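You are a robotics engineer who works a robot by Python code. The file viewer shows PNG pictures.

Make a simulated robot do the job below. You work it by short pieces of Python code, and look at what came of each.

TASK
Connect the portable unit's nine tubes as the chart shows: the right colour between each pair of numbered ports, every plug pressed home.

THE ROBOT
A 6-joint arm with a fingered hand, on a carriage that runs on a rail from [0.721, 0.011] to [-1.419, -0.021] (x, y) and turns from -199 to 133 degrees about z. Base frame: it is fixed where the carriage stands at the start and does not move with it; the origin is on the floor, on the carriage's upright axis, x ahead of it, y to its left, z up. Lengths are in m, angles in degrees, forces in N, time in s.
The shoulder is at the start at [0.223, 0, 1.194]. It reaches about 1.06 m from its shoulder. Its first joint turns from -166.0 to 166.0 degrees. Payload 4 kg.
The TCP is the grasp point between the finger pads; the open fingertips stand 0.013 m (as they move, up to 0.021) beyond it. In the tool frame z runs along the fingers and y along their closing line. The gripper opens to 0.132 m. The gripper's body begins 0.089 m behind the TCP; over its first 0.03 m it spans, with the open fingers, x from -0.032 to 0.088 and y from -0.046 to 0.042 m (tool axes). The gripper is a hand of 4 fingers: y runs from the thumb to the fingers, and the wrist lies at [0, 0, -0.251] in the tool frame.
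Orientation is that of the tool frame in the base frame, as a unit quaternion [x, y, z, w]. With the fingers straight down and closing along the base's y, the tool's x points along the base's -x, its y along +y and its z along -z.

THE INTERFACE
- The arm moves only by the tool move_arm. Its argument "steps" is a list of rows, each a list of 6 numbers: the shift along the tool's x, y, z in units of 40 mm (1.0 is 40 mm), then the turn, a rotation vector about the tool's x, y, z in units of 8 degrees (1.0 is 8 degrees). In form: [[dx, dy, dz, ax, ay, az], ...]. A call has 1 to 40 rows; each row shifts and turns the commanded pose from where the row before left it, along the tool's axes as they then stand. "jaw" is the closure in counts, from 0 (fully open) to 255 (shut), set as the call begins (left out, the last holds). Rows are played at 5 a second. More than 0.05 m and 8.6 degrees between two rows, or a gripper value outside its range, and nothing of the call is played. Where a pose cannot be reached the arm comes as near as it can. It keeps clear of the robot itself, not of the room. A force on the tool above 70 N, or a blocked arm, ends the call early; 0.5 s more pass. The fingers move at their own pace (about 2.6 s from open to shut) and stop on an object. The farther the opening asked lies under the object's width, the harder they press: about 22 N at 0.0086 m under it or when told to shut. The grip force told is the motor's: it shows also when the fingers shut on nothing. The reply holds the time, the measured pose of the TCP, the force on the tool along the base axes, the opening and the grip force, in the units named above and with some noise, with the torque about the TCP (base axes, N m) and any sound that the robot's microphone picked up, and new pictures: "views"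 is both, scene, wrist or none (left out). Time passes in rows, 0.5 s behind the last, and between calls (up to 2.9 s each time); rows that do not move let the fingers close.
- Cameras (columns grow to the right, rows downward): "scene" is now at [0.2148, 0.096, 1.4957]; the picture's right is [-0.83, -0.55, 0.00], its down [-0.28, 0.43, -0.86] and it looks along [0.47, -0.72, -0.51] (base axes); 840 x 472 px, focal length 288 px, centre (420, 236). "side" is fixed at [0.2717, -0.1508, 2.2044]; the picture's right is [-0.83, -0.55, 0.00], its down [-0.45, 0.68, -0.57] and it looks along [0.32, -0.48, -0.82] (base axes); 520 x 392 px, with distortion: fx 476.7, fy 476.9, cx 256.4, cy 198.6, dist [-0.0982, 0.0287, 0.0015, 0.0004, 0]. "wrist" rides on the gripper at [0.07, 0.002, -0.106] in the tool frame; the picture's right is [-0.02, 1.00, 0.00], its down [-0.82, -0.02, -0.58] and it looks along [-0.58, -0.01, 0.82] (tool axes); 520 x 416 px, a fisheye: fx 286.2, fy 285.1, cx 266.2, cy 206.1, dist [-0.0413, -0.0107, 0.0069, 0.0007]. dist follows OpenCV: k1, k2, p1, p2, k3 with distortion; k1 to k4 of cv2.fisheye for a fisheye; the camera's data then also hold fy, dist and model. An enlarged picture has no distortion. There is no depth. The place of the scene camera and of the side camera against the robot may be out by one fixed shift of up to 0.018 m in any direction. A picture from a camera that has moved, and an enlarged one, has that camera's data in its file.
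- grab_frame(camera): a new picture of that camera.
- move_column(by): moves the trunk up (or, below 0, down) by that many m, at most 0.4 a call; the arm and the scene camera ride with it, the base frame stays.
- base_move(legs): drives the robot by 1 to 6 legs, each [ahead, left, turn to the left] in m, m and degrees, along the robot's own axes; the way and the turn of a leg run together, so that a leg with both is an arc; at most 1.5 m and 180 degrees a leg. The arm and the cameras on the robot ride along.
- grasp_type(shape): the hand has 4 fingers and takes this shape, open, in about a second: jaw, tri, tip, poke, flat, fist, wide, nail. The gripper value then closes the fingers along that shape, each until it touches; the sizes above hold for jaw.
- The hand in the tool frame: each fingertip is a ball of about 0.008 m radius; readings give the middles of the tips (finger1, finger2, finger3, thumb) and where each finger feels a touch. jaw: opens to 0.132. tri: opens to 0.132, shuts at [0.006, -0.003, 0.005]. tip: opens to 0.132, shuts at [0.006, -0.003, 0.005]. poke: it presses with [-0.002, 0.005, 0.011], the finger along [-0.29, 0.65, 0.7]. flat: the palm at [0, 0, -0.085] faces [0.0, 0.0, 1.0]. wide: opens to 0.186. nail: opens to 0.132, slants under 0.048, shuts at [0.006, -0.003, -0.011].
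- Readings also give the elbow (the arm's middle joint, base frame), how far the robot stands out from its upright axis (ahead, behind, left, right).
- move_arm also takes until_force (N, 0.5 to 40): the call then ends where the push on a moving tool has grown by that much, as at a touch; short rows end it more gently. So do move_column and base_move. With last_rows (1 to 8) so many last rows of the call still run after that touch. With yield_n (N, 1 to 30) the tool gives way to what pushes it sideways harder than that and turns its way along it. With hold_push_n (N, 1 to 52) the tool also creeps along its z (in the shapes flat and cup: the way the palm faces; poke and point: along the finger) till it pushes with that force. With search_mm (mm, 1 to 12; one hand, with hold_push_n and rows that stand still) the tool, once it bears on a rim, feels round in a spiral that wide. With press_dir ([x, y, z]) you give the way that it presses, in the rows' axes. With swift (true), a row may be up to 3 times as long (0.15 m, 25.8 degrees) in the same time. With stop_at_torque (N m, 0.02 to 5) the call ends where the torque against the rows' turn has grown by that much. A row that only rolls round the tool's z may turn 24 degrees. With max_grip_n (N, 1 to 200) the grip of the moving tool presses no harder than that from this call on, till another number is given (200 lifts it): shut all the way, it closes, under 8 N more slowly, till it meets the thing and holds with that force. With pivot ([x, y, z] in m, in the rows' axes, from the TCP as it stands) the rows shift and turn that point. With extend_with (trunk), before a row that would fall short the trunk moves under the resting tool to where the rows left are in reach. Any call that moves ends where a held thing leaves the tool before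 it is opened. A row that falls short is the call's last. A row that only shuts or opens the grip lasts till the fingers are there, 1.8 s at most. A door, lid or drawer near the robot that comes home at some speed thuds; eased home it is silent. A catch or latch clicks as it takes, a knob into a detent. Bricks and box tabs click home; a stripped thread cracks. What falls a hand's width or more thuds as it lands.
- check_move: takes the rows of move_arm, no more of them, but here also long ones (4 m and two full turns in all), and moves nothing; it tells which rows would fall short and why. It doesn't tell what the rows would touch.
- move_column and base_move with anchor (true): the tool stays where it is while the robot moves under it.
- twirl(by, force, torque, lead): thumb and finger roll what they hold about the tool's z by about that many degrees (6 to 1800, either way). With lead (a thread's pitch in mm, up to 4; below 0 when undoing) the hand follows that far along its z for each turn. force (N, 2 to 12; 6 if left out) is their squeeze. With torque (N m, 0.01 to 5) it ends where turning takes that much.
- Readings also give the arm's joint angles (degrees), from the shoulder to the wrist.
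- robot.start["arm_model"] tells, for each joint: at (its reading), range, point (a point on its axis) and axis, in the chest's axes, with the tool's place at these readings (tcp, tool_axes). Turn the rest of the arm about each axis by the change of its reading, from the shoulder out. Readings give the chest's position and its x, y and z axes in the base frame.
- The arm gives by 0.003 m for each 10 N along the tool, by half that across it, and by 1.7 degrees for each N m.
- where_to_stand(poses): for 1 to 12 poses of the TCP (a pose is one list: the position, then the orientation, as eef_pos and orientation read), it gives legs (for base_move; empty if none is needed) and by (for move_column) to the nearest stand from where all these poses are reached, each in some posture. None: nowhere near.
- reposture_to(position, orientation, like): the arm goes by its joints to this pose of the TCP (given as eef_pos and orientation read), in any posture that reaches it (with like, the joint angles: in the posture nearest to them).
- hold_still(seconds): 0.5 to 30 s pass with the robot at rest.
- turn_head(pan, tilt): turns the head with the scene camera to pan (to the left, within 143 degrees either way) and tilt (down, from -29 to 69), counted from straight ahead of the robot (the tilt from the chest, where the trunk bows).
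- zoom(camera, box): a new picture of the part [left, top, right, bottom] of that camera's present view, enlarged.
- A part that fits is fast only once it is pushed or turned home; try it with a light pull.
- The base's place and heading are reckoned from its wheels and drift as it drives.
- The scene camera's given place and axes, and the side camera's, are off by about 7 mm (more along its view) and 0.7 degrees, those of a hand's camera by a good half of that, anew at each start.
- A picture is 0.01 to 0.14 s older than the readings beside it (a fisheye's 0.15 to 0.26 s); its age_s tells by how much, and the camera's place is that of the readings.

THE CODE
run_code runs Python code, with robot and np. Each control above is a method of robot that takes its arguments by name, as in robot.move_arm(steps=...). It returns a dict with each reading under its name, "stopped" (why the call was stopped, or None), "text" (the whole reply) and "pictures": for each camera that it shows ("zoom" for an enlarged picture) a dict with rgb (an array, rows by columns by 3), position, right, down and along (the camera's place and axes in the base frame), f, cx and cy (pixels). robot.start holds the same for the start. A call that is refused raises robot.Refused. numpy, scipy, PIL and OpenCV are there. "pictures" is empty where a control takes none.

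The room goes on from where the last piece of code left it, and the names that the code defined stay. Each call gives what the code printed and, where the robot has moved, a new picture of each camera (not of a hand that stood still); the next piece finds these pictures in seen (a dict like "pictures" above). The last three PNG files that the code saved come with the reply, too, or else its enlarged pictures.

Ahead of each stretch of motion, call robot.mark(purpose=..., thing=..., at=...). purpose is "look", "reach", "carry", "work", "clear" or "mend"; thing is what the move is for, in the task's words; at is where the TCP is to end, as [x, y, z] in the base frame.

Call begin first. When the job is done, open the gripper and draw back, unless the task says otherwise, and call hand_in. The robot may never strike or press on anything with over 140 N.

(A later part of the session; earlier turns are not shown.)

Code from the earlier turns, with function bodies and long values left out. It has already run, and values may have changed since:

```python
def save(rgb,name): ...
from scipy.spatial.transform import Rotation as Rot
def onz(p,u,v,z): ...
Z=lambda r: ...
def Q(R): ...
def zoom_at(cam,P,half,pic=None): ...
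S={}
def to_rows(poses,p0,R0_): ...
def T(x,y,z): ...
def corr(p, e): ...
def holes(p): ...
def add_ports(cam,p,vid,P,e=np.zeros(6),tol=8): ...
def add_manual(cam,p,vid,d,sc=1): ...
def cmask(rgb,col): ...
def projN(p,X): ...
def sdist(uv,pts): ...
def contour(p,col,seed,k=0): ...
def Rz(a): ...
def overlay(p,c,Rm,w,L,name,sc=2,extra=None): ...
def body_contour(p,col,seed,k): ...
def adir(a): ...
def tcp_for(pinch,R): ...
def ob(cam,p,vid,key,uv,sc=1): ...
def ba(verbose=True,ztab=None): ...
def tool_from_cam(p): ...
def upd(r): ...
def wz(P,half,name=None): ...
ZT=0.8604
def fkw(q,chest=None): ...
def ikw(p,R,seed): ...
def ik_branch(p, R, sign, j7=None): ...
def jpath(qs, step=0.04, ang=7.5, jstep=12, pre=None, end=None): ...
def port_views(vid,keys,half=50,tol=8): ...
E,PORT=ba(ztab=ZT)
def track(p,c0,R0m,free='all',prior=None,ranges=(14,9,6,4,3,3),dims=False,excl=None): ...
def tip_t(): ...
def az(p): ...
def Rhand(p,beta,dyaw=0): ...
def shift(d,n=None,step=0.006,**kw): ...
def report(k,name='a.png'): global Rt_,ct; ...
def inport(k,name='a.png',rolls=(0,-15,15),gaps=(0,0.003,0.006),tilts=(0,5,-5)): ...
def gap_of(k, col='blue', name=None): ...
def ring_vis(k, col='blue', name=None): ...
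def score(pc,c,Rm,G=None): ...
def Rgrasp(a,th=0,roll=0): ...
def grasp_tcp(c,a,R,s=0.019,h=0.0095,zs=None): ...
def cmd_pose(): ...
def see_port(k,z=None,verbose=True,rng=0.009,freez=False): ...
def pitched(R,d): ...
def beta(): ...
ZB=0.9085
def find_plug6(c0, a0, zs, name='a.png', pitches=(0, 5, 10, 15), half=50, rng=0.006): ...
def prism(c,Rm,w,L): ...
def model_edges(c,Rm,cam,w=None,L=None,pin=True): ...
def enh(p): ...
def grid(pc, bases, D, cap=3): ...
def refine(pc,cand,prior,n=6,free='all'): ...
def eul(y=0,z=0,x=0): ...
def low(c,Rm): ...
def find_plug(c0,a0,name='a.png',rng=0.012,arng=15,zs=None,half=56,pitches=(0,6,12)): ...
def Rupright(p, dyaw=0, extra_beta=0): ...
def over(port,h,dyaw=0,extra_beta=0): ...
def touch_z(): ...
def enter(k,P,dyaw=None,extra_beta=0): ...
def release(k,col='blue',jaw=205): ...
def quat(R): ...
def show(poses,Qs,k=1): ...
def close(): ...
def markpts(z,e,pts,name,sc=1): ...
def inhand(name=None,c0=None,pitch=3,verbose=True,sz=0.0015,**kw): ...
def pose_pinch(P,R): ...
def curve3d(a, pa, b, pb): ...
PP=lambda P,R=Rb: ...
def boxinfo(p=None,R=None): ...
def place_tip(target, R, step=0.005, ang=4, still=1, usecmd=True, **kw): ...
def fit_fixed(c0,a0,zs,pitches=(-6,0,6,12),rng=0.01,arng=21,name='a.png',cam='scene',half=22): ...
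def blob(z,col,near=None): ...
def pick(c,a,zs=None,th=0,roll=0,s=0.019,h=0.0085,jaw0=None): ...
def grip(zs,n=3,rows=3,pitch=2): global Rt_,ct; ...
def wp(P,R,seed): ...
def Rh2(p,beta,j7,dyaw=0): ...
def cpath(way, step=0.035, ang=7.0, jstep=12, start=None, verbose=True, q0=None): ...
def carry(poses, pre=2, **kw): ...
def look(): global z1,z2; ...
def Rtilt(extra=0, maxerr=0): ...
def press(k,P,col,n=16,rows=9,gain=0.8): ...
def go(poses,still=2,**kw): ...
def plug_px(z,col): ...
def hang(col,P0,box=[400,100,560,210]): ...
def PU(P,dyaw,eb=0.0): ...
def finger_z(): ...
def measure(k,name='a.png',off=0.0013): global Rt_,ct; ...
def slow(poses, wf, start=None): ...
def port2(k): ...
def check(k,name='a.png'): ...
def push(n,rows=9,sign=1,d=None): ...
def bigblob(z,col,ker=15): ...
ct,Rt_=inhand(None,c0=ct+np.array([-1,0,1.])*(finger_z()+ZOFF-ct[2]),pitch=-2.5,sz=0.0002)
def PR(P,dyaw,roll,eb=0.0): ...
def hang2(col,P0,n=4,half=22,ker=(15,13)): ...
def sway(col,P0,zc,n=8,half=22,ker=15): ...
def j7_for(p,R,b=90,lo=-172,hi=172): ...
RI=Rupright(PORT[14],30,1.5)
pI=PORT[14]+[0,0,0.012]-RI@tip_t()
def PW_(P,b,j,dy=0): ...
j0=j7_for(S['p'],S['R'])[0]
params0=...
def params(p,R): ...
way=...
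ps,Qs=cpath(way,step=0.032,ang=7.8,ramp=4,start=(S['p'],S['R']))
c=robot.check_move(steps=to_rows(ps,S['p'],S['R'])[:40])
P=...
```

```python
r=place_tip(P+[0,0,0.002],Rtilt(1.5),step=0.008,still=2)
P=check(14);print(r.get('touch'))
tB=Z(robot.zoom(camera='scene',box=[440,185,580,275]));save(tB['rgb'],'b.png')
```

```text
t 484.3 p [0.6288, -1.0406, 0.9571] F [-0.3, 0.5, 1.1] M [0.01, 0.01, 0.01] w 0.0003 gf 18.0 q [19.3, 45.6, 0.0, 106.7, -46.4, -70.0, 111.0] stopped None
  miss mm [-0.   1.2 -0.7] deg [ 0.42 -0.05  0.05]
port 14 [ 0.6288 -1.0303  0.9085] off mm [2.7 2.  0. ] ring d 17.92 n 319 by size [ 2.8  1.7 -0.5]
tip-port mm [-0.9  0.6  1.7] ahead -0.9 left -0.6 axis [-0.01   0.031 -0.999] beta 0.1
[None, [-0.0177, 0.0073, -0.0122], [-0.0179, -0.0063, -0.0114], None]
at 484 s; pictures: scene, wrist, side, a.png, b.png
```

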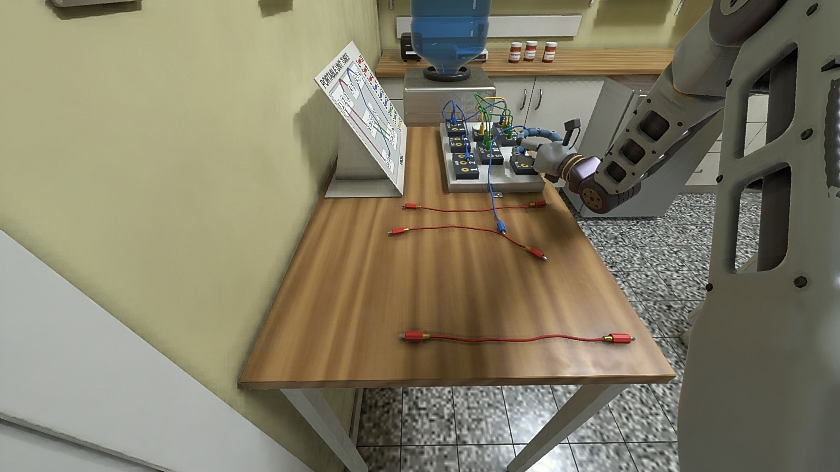

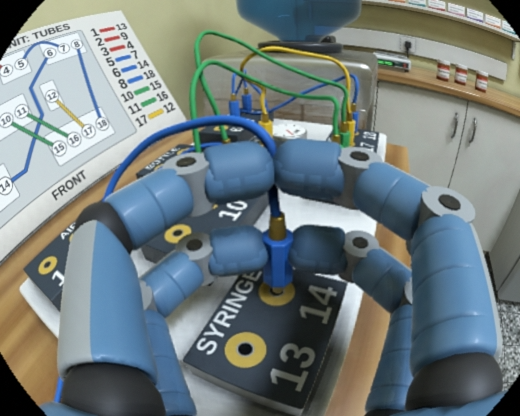

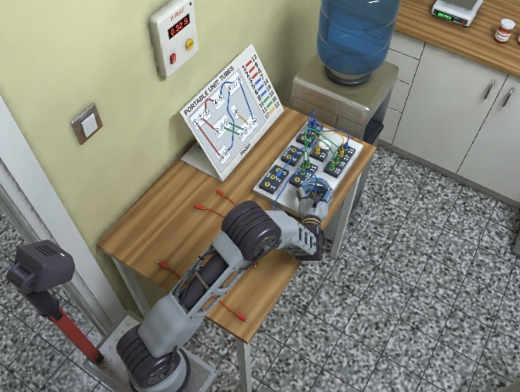

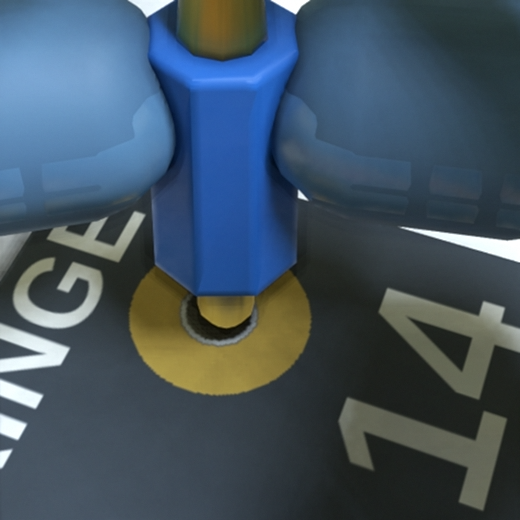

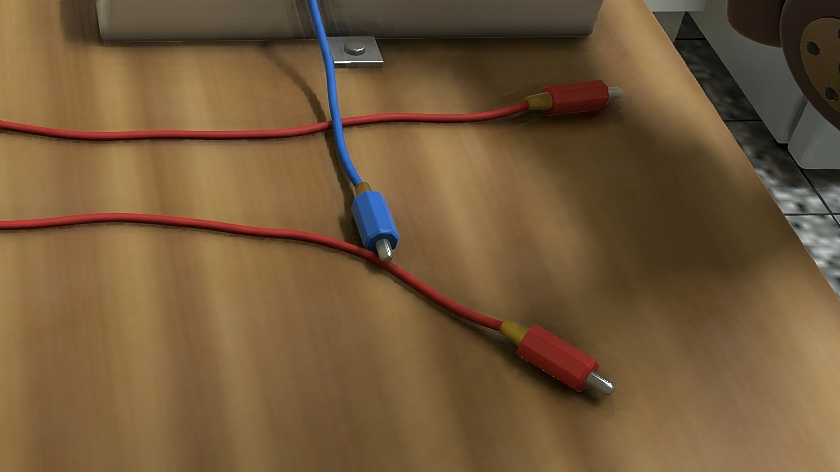

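```python
r=press(14,P,'blue',gain=1.15);print(r.get('heard'))
if r.get('heard')=='snap':
    release(14,'blue',jaw=214)
    tB=Z(robot.zoom(camera='scene',box=[440,185,580,275]));save(tB['rgb'],'c.png')
```

```text
t 484.9 p [0.6321, -1.0411, 0.9571] F [0.0, 0.4, -0.4] M [-0.01, 0.01, -0.01] w 0.0003 gf 17.7 q [19.1, 45.7, 0.0, 106.5, -46.2, -69.9, 111.1] stopped None
  moved mm [-0.8 -0.8  0.8] asked [ 1.1 -0.7 -0. ]
t 486.9 p [0.6318, -1.0418, 0.9444] F [0.7, 1.3, 12.9] M [0.15, 0.04, 0.0] w 0.0003 gf 18.0 q [19.1, 47.4, 0.0, 106.1, -45.8, -70.9, 110.0] stopped None
  mean [-0.08, 0.55, 8.89] heard snap
tip-port mm [-0.9  0.3 -9.9] [None, [-0.0185, 0.0066, -0.0116], [-0.0184, -0.0065, -0.012], None]
snap
spring mm [-1.4  1.9  7.3]
t 487.6 p [0.6308, -1.0416, 0.9459] F [1.8, -0.2, 2.4] M [0.02, -0.03, 0.0] w 0.0003 gf 17.9 q [19.2, 47.1, 0.0, 106.3, -46.0, -70.8, 110.2] stopped None
  moved mm [-1.2 -1.  -0.5] asked [-0.7  0.9  5.8]
t 488.9 p [0.6302, -1.0422, 0.9449] F [0.5, -0.1, 0.0] M [-0.01, 0.0, 0.03] w 0.0211 gf 0.0 q [19.2, 47.2, 0.0, 106.3, -46.0, -70.8, 110.1] stopped None
heard None
ring showing mm 3.75 [3.7 3.8 3.7 3.6 3.3 4.  4.5]
at 489 s; pictures: scene, wrist, side, b.png, a.png, c.png
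```

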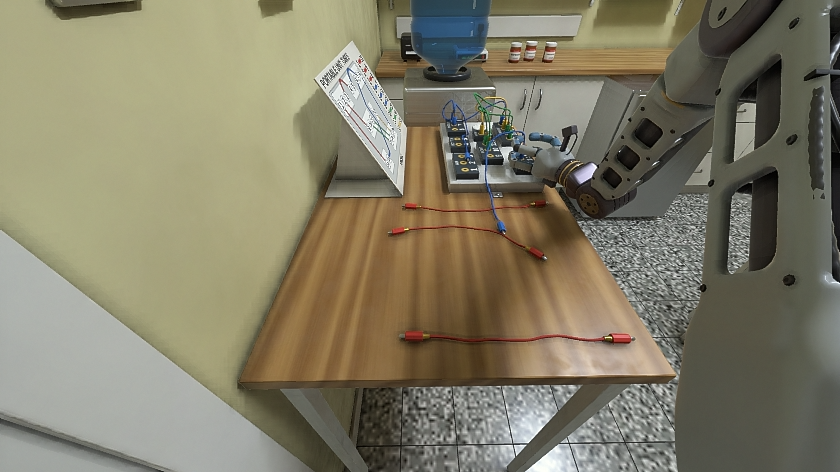

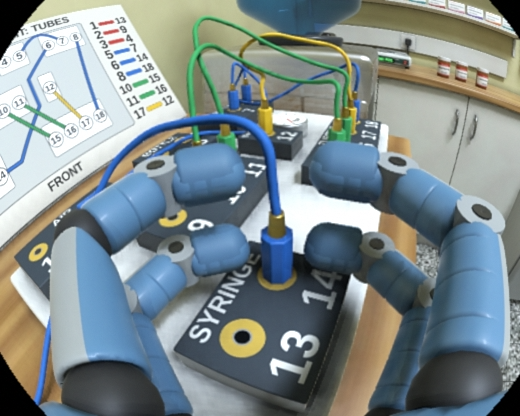

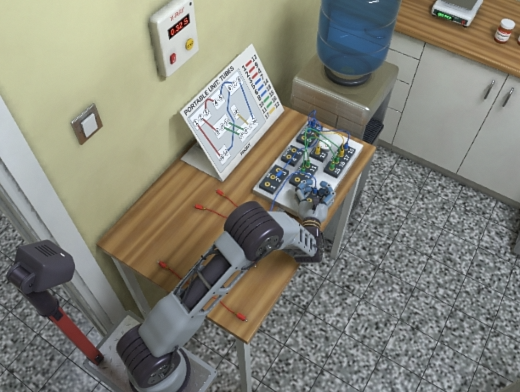

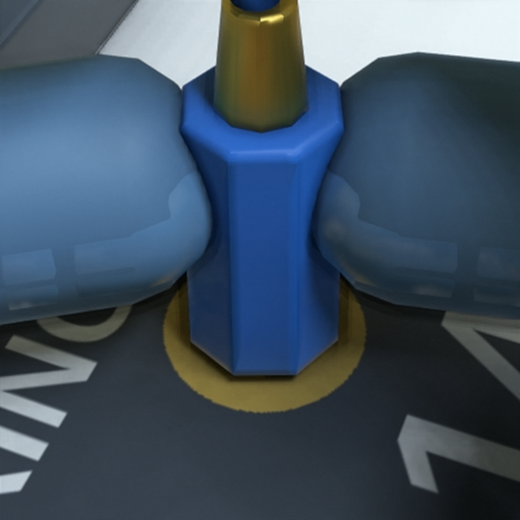

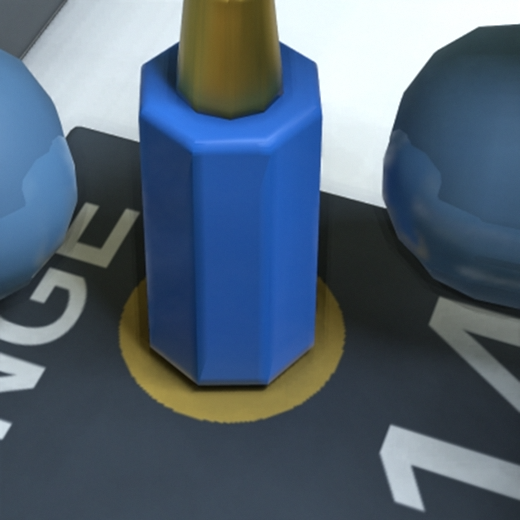

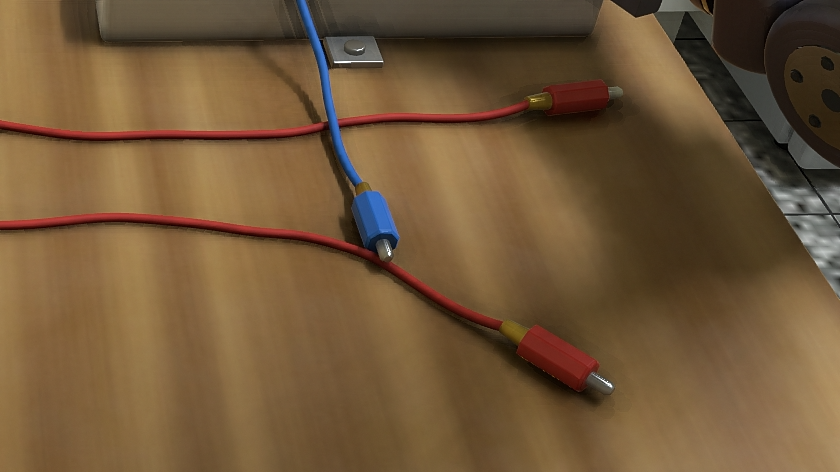

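```python
a=corr(tB,E['scene']);h=ZT+0.0065;o=np.array([0.0012,0.001,0])
t_,c_,k_=[onz(a,*v,h)+o for v in ((387,257),(375,220),(361,185))]
cG=c_;aG=np.degrees(np.arctan2(*(t_-k_)[1::-1]))%360;print(t_,c_,k_,aG)
Rg=Rgrasp(aG,0);pg=grasp_tcp(cG,aG,Rg,h=0.008,zs=ZT)
for uv in [(120,217),(200,225),(260,232),(300,236),(350,249),(385,262),(430,295),(500,326)]:
    X=onz(a,*uv,ZT+0.002)+o;print('r2',X.round(3),'tool',(Rg.T@(X-pg)).round(3))
for uv in [(200,135),(280,133),(330,124),(420,117),(480,117)]:
    X=onz(a,*uv,ZT+0.002)+o;print('r3',X.round(3),'tool',(Rg.T@(X-pg)).round(3))
```

```text
[ 0.7157 -0.7828  0.8669] [ 0.7159 -0.8055  0.8669] [ 0.7172 -0.8281  0.8669] 91.93844124838843
r2 [ 0.819 -0.812  0.862] tool [-0.014 -0.104 -0.005]
r2 [ 0.787 -0.807  0.862] tool [-0.02  -0.072 -0.005]
r2 [ 0.762 -0.803  0.862] tool [-0.025 -0.048 -0.005]
r2 [ 0.747 -0.801  0.862] tool [-0.028 -0.032 -0.005]
r2 [ 0.728 -0.793  0.862] tool [-0.037 -0.014 -0.005]
r2 [ 0.715 -0.785  0.862] tool [-0.045 -0.002 -0.005]
r2 [ 0.702 -0.766  0.862] tool [-0.065  0.011 -0.005]
r2 [ 0.679 -0.748  0.862] tool [-0.083  0.034 -0.005]
r3 [ 0.779 -0.869  0.862] tool [ 0.041 -0.063 -0.005]
r3 [ 0.744 -0.87   0.862] tool [ 0.041 -0.027 -0.005]
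r3 [ 0.721 -0.877  0.862] tool [ 0.047 -0.004 -0.005]
r3 [ 0.68  -0.882  0.862] tool [ 0.051  0.037 -0.005]
r3 [ 0.653 -0.882  0.862] tool [ 0.05   0.064 -0.005]
at 489 s; pictures: none, as the robot has not moved
```

```python
jf,e=j7_for(pg,Rg);print(jf,e)
ps,Qs=cpath([(T(0.016,0,-0.035),S['R']),([0.615,-0.965,1.01],9,90,20),([0.645,-0.915,1.04],30,90,0),([0.69,-0.855,1.02],62,90,0),(pg+[0,0.002,0.085],86,jf,0),(pg+[0,0,0.04],90,jf,0)],step=0.04,ang=7.8)
show(ps,Qs,2);print(len(ps))
c=robot.check_move(steps=to_rows(ps,S['p'],S['R'])[:40]);print(c['text'][:200])
```

```text
89.69999999998515 0.011425671442195457
n 18 ok True err 0.0 
 min [ -1.   7. 105. -48. -73.  90.] max [ 22.  47. 128.   0.  49. 110.] maxstep [ 4.  7.  7. 12. 11.  7.] end [ -1.  26. 105.   0.  49.  90.]
[ 0.624 -1.033  0.947] b 0 [ 20.  46. 107. -47. -72. 110.]
[ 0.615 -0.986  0.985] b 3 [ 21.  36. 118. -45. -68. 108.]
[ 0.617 -0.954  1.019] b 13 [ 17.  23. 126. -32. -50. 106.]
[ 0.632 -0.93   1.036] b 23 [  9.  14. 128. -10. -30.  97.]
[ 0.654 -0.902  1.039] b 36 [  5.   9. 125.  -0.  -7.  90.]
[ 0.675 -0.873  1.03 ] b 51 [  3.   7. 120.   0.  14.  90.]
[ 0.694 -0.85   1.015] b 66 [  1.  10. 113.   0.  33.  90.]
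[ 0.712 -0.832  0.972] b 80 [ -1.  16. 108.   0.  46.  90.]
[ 0.715 -0.829  0.909] b 89 [ -1.  25. 105.   0.  49.  90.]
18
every row is in reach
fingertips at the last pose, as now bent (base frame): [[0.697, -0.848, 0.908], [0.696, -0.812, 0.908], [0.734, -0.81, 0.908], [0.735, -0.846, 0.908]]
at 489 s; pictures: scene, wrist, side
```

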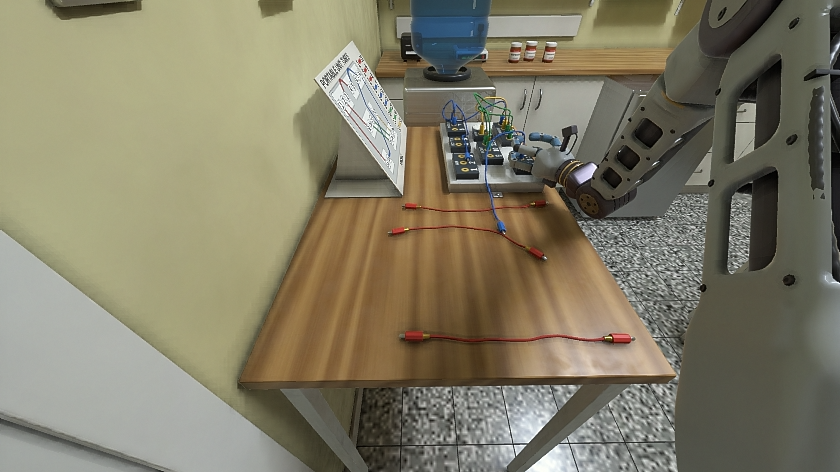

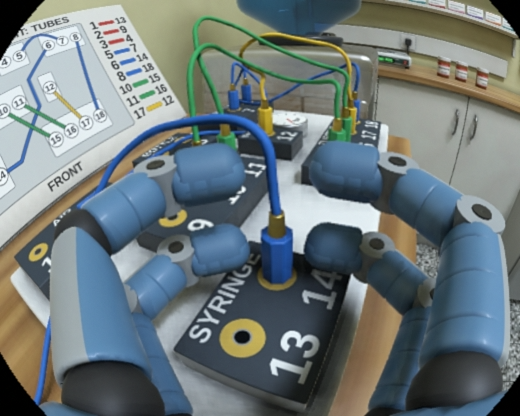

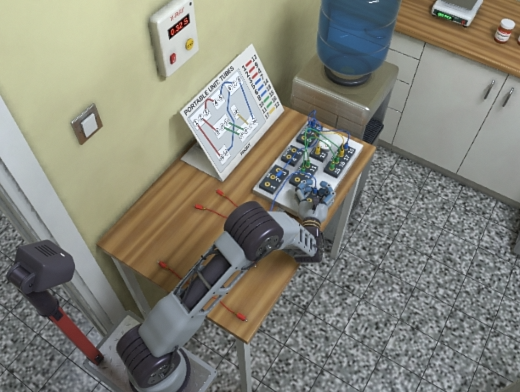

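```python
robot.mark(purpose='reach',thing='blue tube for 6-14, second plug',at=[float(v) for v in pg])
r=go(ps,jaw=214)
cG,aG=find_plug(cG,aG,'a.png',rng=0.008,arng=9,zs=ZT,pitches=(0,6));look()
```

```text
from commanded pose [1.9 1.2 0.4]
t 493.3 p [0.7117, -0.8311, 0.8954] F [-0.6, -0.7, 0.2] M [0.03, -0.02, -0.02] w 0.0211 gf 0.0 q [-0.5, 26.0, 0.0, 105.5, 0.2, 48.1, 88.8] stopped None
  miss mm [-3.8 -0.2  0.4] deg [-0.28 -0.12  0.32]
plug at [ 0.7178 -0.8048  0.8682] a 91.7 pin down 3.8 score 570 med 0.17 in tool [-0.0253 -0.0074  0.0295]
at 493 s; pictures: scene, wrist, side, a.png, b.png, c.png
```

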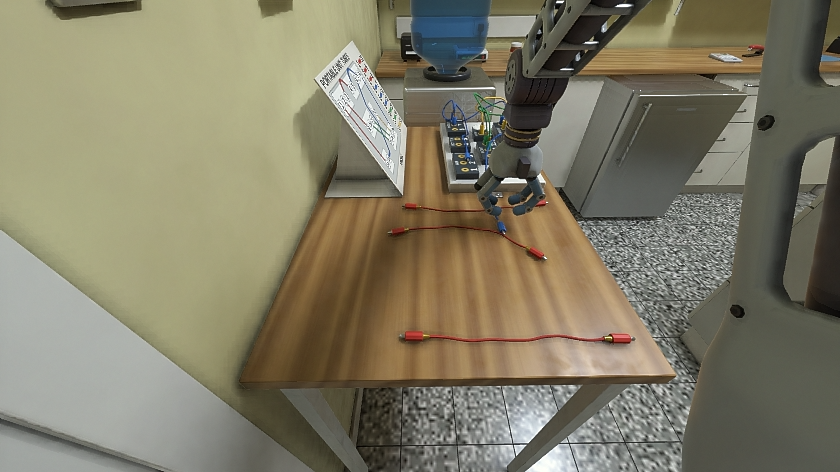

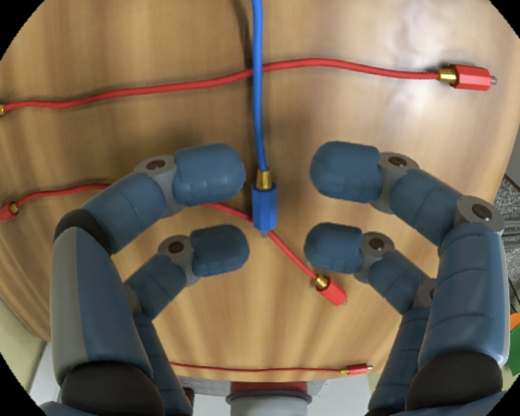

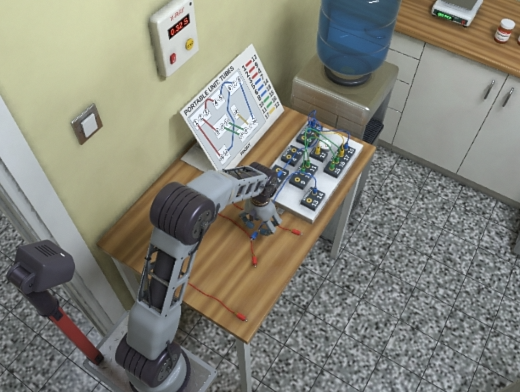

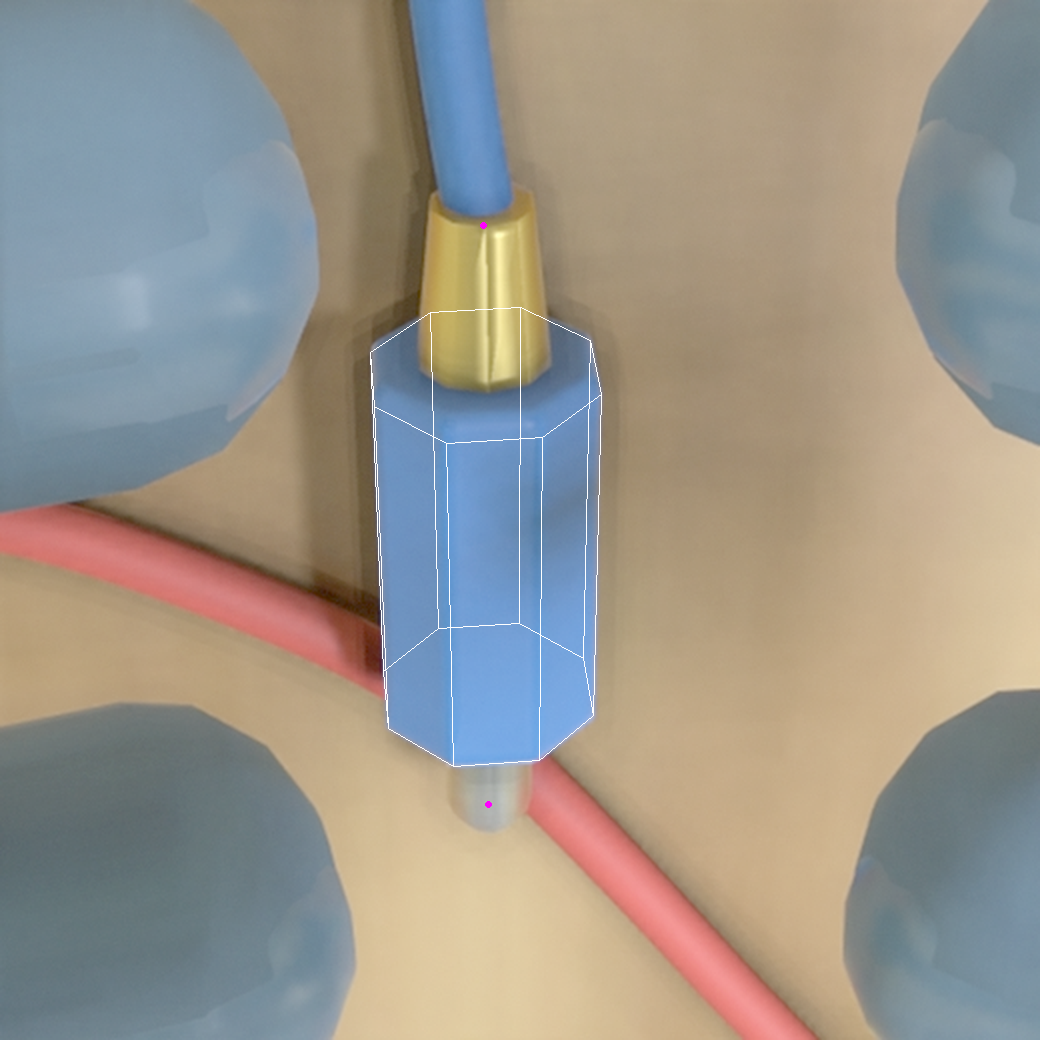

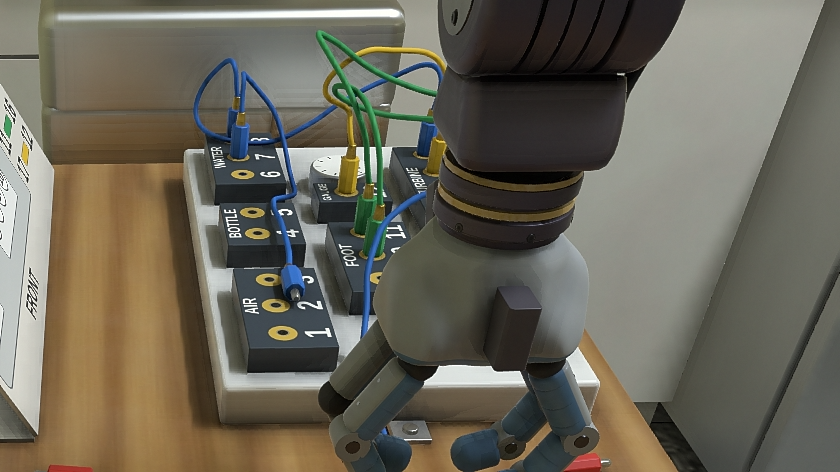

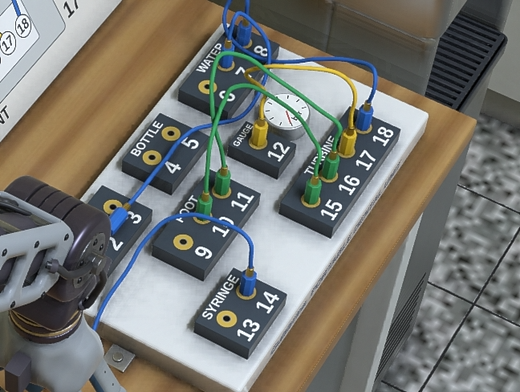

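```python
w=corr(S['wpic'],E['wrist']);Rg=Rgrasp(aG,0);pg=grasp_tcp(cG,aG,Rg,h=0.008,zs=ZT)
for uv in [(248,218),(230,210),(213,205),(108,187)]:
    X=onz(w,*uv,ZT+0.002);print('r2',X.round(3),'tool',(Rg.T@(X-pg)).round(4))
print('cmd-meas',((cmd_pose()-S['p'])*1000).round(1))
r=pick(cG,aG,zs=ZT,th=0.5,h=0.0082,s=0.0195)
grip(ZT,n=3,rows=2,pitch=0)
```

```text
r2 [ 0.727 -0.792  0.862] tool [-0.037  -0.0114 -0.005 ]
r2 [ 0.738 -0.798  0.862] tool [-0.0311 -0.0216 -0.005 ]
r2 [ 0.747 -0.801  0.862] tool [-0.0276 -0.0312 -0.005 ]
r2 [ 0.815 -0.813  0.862] tool [-0.014 -0.098 -0.005]
cmd-meas [ 2.7  0.2 -0.6]
from commanded pose [ 2.7  0.2 -0.6]
t 494.6 p [0.7158, -0.8306, 0.8575] F [-0.2, -0.1, 0.3] M [-0.02, 0.0, -0.01] w 0.0212 gf 0.0 q [-0.9, 29.8, 0.0, 106.3, 0.2, 44.5, 89.6] stopped None
  miss mm [-1.5  0.5  0.1] deg [ 0.19 -0.12  0.16]
pinch height 0.0084 plug in tool [-0.0244 -0.0031 -0.0103] [[0.0196, 0.0173, -0.0033], None, None, None]
t 495.4 p [0.7157, -0.8306, 0.8571] F [-0.2, 1.2, 4.7] M [0.01, 0.02, -0.02] w 0.0219 gf 0.0 q [-0.9, 29.8, 0.0, 106.4, 0.2, 44.3, 89.6] stopped None
pinch height 0.0079 [[0.0199, 0.0166, -0.0023], [-0.0155, 0.0174, -0.0031], None, [0.0201, -0.0172, -0.0029]]
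t 496.9 p [0.7157, -0.8309, 0.8591] F [-1.2, 0.4, 3.6] M [-0.09, -0.01, -0.01] w 0.0034 gf 5.3 q [-0.9, 29.7, 0.0, 106.5, 0.2, 44.2, 89.6] stopped None
pinch height 0.0088 [[0.0185, 0.0066, -0.0103], [-0.0175, 0.014, -0.0113], [-0.0183, -0.0143, -0.0114], [0.0179, -0.0078, -0.0103]] [[0.0181, 0.0069, -0.0022], [-0.0184, 0.0059, -0.0105], [-0.0195, -0.0063, -0.011], [0.0207, -0.0047, -0.0029]]
in hand: centre [-0.0266 -0.0022 -0.0086] pitch -0.3 side -0.7 roll 3.1 tip [-0.0491 -0.0024 -0.0087] score 686 med 0.38
touch z -0.010209999999999999
at 497 s; pictures: scene, wrist, side, a.png
```

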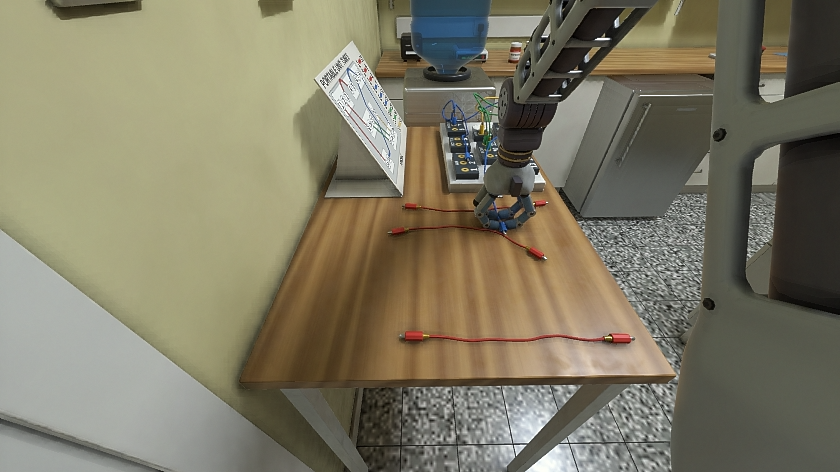

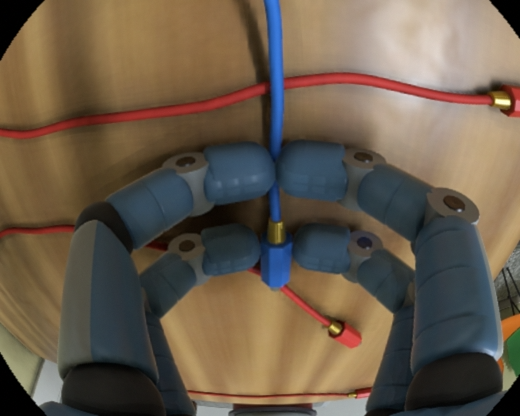

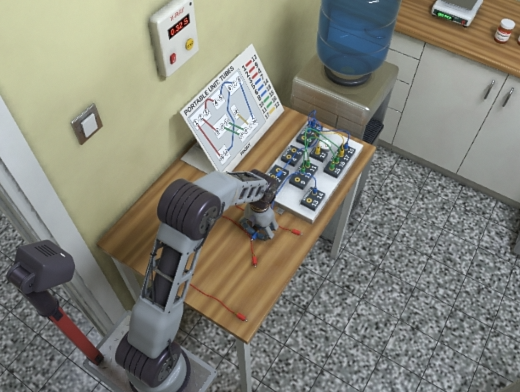

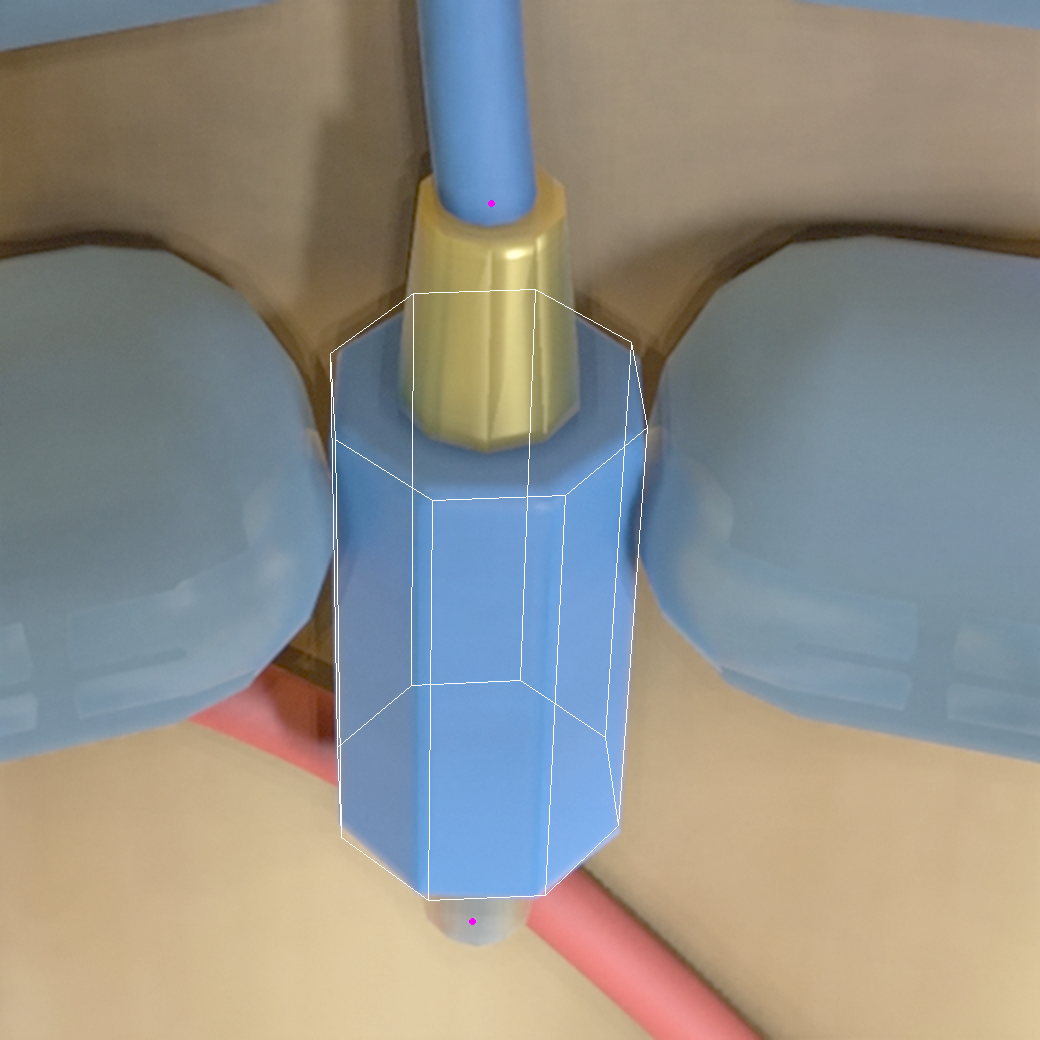

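```python
Rt_=Rot.from_euler('y',0,degrees=True).as_matrix()@Rt_
P6=PORT[6]+[0.001,-0.001,0]
RI=Rupright(PORT[6],-30,0.0);pI=P6+[0,0,0.012]-RI@tip_t()
j0=j7_for(S['p'],S['R'])[0]
way=[(S['p']+[0,-0.002,0.025],90,j0,0),PW_([0.725,-0.84,1.03],68,90),PW_([0.735,-0.91,1.14],41,90),PW_([0.745,-1.015,1.185],13,90,0),PW_([0.772,-1.125,1.15],2,90,-14),PW_([0.807,-1.198,1.065],0,90,-26),PW_([0.803,-1.222,0.998],0,90,-29),(pI+[0,0.001,0.016],RI)]
ps,Qs=cpath(way,step=0.03,ang=7.5,ramp=3)
show(ps,Qs,2);print(len(ps))
c=robot.check_move(steps=to_rows(ps,S['p'],S['R'])[:40]);print(c['text'][:200])
if c['text'].startswith('every row'):
    robot.mark(purpose='carry',thing='blue tube for 6-14, second plug to port 6',at=[float(v) for v in pI])
    r=carry(ps,pre=2,jaw=255,max_grip_n=18)
    P=measure(6,off=0.003);look()
```

```text
n 29 ok True err 0.0 
 min [-15.   6.  61.  -0. -50.  45.] max [ -1.  63. 109.  57.  48.  90.] maxstep [ 2.  5.  5. 11.  9.  9.] end [-14.  63.  61.  56. -50.  46.]
[ 0.715 -0.832  0.867] b 90 [ -1.  29. 106.   0.  45.  90.]
[ 0.715 -0.837  0.916] b 88 [ -1.  24. 105.   0.  48.  90.]
[ 0.72  -0.847  0.973] b 78 [ -1.  17. 107.   0.  44.  90.]
[ 0.725 -0.862  1.029] b 68 [ -2.  11. 109.   0.  38.  90.]
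[ 0.729 -0.884  1.083] b 57 [ -2.   7. 108.   0.  32.  90.]
[ 0.733 -0.916  1.131] b 46 [ -2.   6. 107.   0.  23.  90.]
[ 0.737 -0.958  1.169] b 32 [ -3.   7. 108.   0.   7.  90.]
[ 0.742 -1.007  1.196] b 17 [ -3.  11. 107.  -0. -11.  90.]
[ 0.75  -1.064  1.196] b 8 [ -4.  19. 102.   9. -23.  82.]
[ 0.763 -1.118  1.177] b 3 [ -8.  29.  94.  30. -33.  65.]
[ 0.781 -1.163  1.147] b 1 [-12.  38.  83.  43. -39.  54.]
[ 0.799 -1.197  1.103] b 0 [-14.  47.  73.  52. -44.  48.]
[ 0.801 -1.222  1.051] b 0 [-15.  56.  65.  56. -47.  45.]
[ 0.791 -1.233  1.001] b -0 [-15.  62.  61.  56. -49.  45.]
[ 0.779 -1.234  0.986] b -0 [-14.  63.  61.  56. -50.  46.]
29
every row is in reach
fingertips at the last pose, as now bent (base frame): [[0.779, -1.22, 1.0], [0.773, -1.217, 0.964], [0.795, -1.228, 0.964], [0.791, -1.226, 1.0]]
cmd-meas mm [ 1.4  1.6 -1.7]
t 503.8 p [0.7798, -1.2325, 0.9844] F [-0.3, 0.2, -0.3] M [-0.01, -0.01, 0.02] w 0.0009 gf 18.4 q [-14.1, 63.4, 0.0, 60.3, 56.4, -50.6, 45.4] stopped None
  miss mm [ 0.6  0.4 -1.6] touch [None, [-0.018, 0.006, -0.0116], [-0.0182, -0.0078, -0.0126], None] heard None
finger z -0.012 touch z -0.0122 prior -0.0101
in hand: centre [-0.0259 -0.002  -0.0101] pitch -0.5 side 0.9 roll -5.5 tip [-0.0484 -0.0017 -0.0103] score 604 med 0.21
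port 6 [ 0.7845 -1.2275  0.9085] off mm [ 1.7 -0.4  0. ] ring d 17.85 n 378 by size [ 1.3 -1.1 -1.2]
tip-port mm [-0.1  2.6 27.1] axis [-0.024  0.015 -1.   ] beta -0.3
at 504 s; pictures: scene, wrist, side, a.png, b.png, c.png
```

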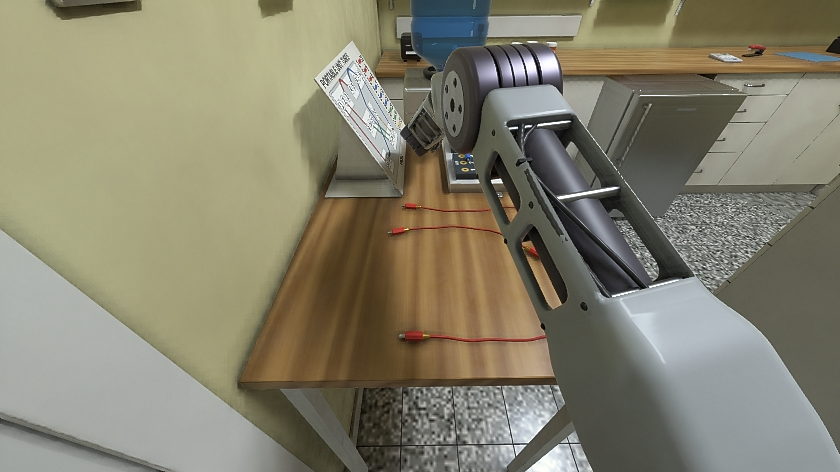

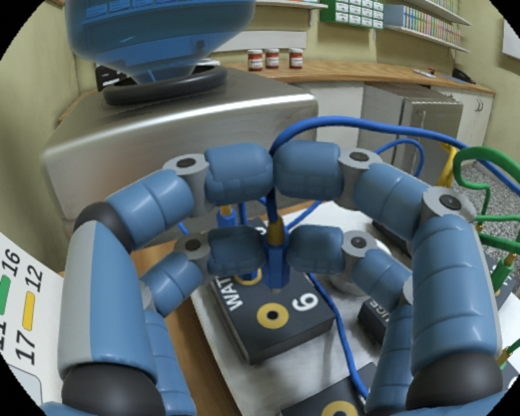

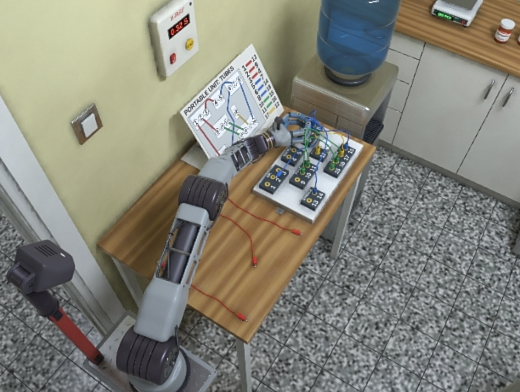

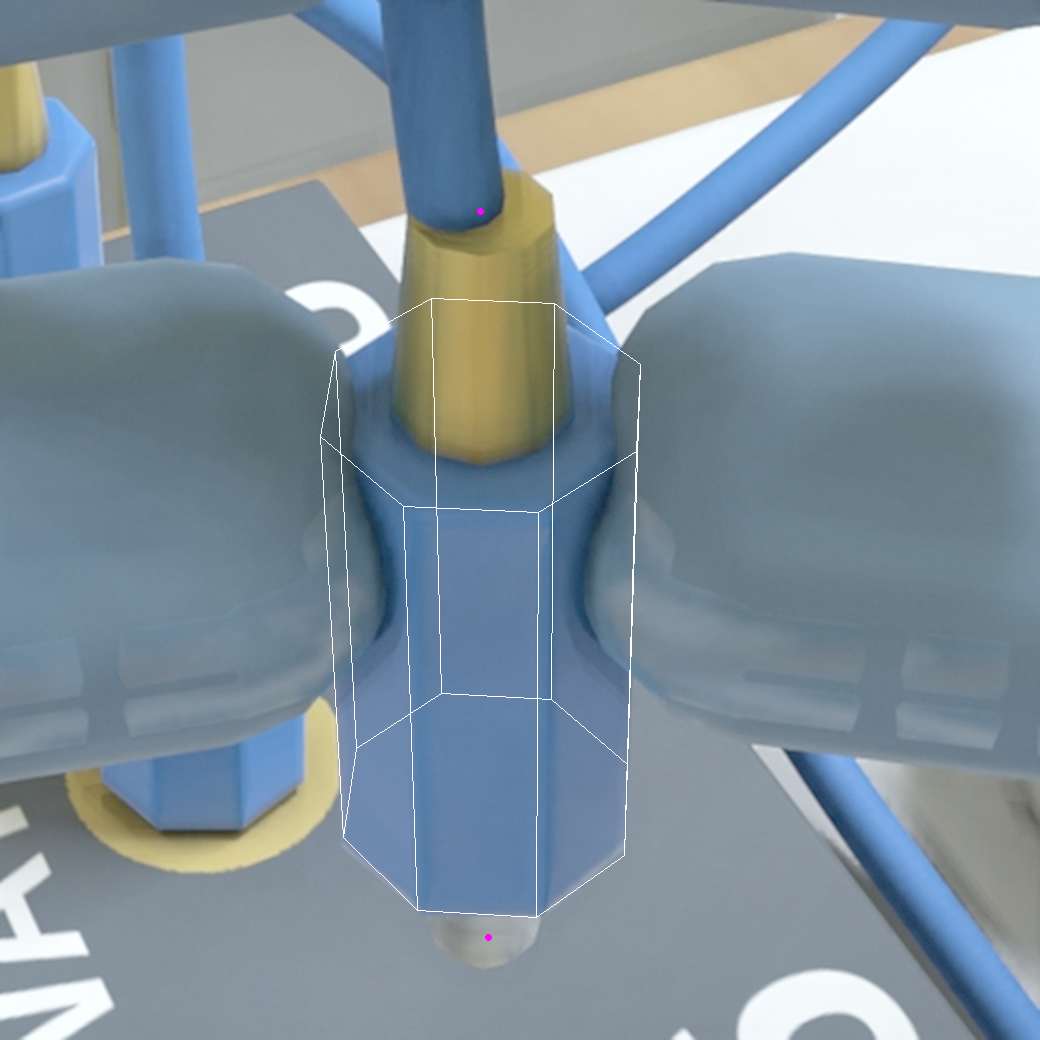

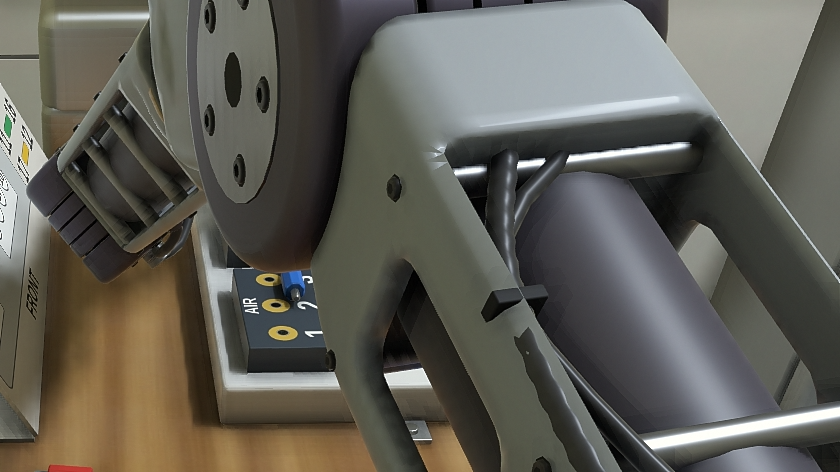

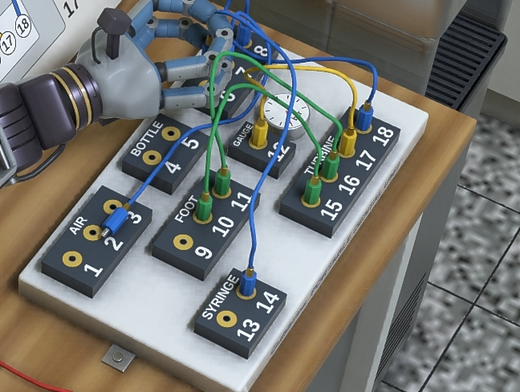

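```python
r=place_tip(P+[0,0,0.002],Rtilt(1.0),step=0.008,still=2)
P=check(6);print(r.get('touch'))
```

```text
t 505.2 p [0.7762, -1.2368, 0.9593] F [0.6, 0.2, -0.3] M [-0.03, 0.03, 0.01] w 0.0009 gf 18.0 q [-13.8, 65.6, 0.0, 59.2, 55.9, -50.5, 47.8] stopped None
  miss mm [-2.2 -1.2 -0.2] deg [0.11 0.26 0.02]
port 6 [ 0.7833 -1.2282  0.9085] off mm [ 0.5 -1.2  0. ] ring d 17.95 n 330 by size [ 0.4 -1.4 -0.3]
tip-port mm [-1.2 -0.2  2. ] ahead 0.7 left -1.0 axis [ 0.003  0.018 -1.   ] beta 0.5
[None, [-0.0177, 0.0054, -0.0123], [-0.0179, -0.0073, -0.012], None]
at 505 s; pictures: scene, wrist, side, a.png
```

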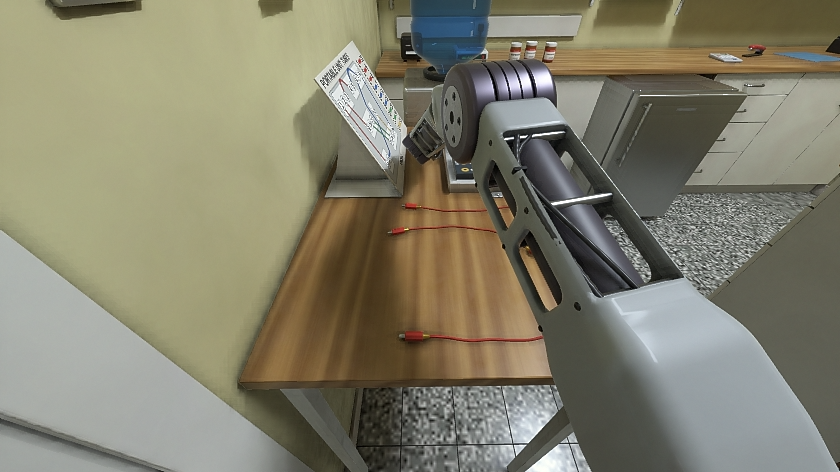

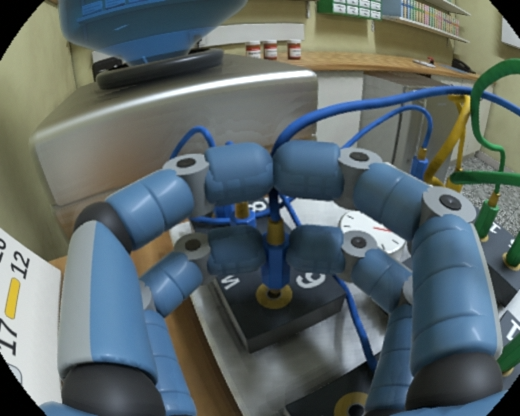

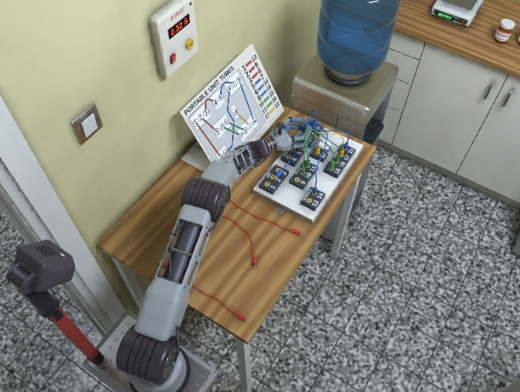

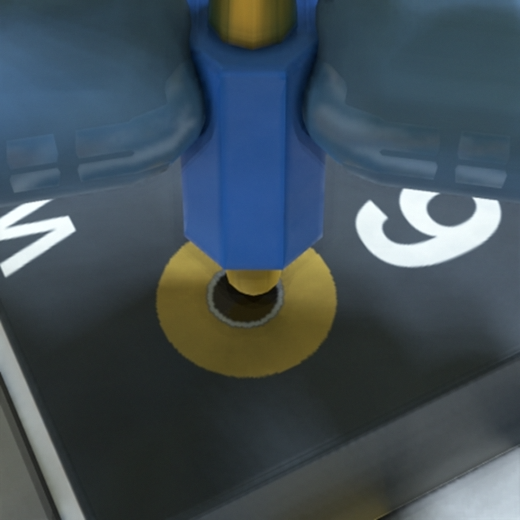

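```python
r=press(6,P,'blue',gain=0.8);print(r.get('heard'))
if r.get('heard')=='snap':
    release(6,'blue',jaw=214)
    zc=zoom_at('side',np.array([0.765,-1.06,ZB]),30);save(zc['rgb'],'c.png')
```

```text
t 507.2 p [0.7788, -1.2368, 0.9451] F [0.8, 0.7, 15.1] M [0.18, -0.07, 0.0] w 0.0009 gf 18.4 q [-13.9, 67.1, 0.0, 58.5, 55.4, -51.1, 48.9] stopped None
  mean [0.46, 0.31, 10.14] heard snap
tip-port mm [  2.   -0.7 -10.7] [None, [-0.0182, 0.006, -0.012], [-0.0192, -0.0072, -0.0124], None]
snap
spring mm [ 1.3 -0.9  8.8]
t 507.7 p [0.7786, -1.2375, 0.9453] F [1.0, 0.1, 5.5] M [0.06, -0.03, -0.03] w 0.0009 gf 18.6 q [-13.9, 66.8, 0.0, 58.6, 55.6, -50.9, 48.5] stopped None
  moved mm [-2.   1.2 -0.8] asked [ 0.6 -0.4  7.3]
t 509.4 p [0.7786, -1.2375, 0.9453] F [0.3, 0.6, -0.2] M [-0.02, 0.01, 0.0] w 0.0222 gf 0.1 q [-13.9, 66.8, 0.0, 58.7, 55.5, -50.9, 48.5] stopped None
heard None
ring showing mm 3.45 [3.1 3.3 3.5 3.4 3.4 3.2 4.2]
at 509 s; pictures: scene, wrist, side, b.png, a.png, c.png
```

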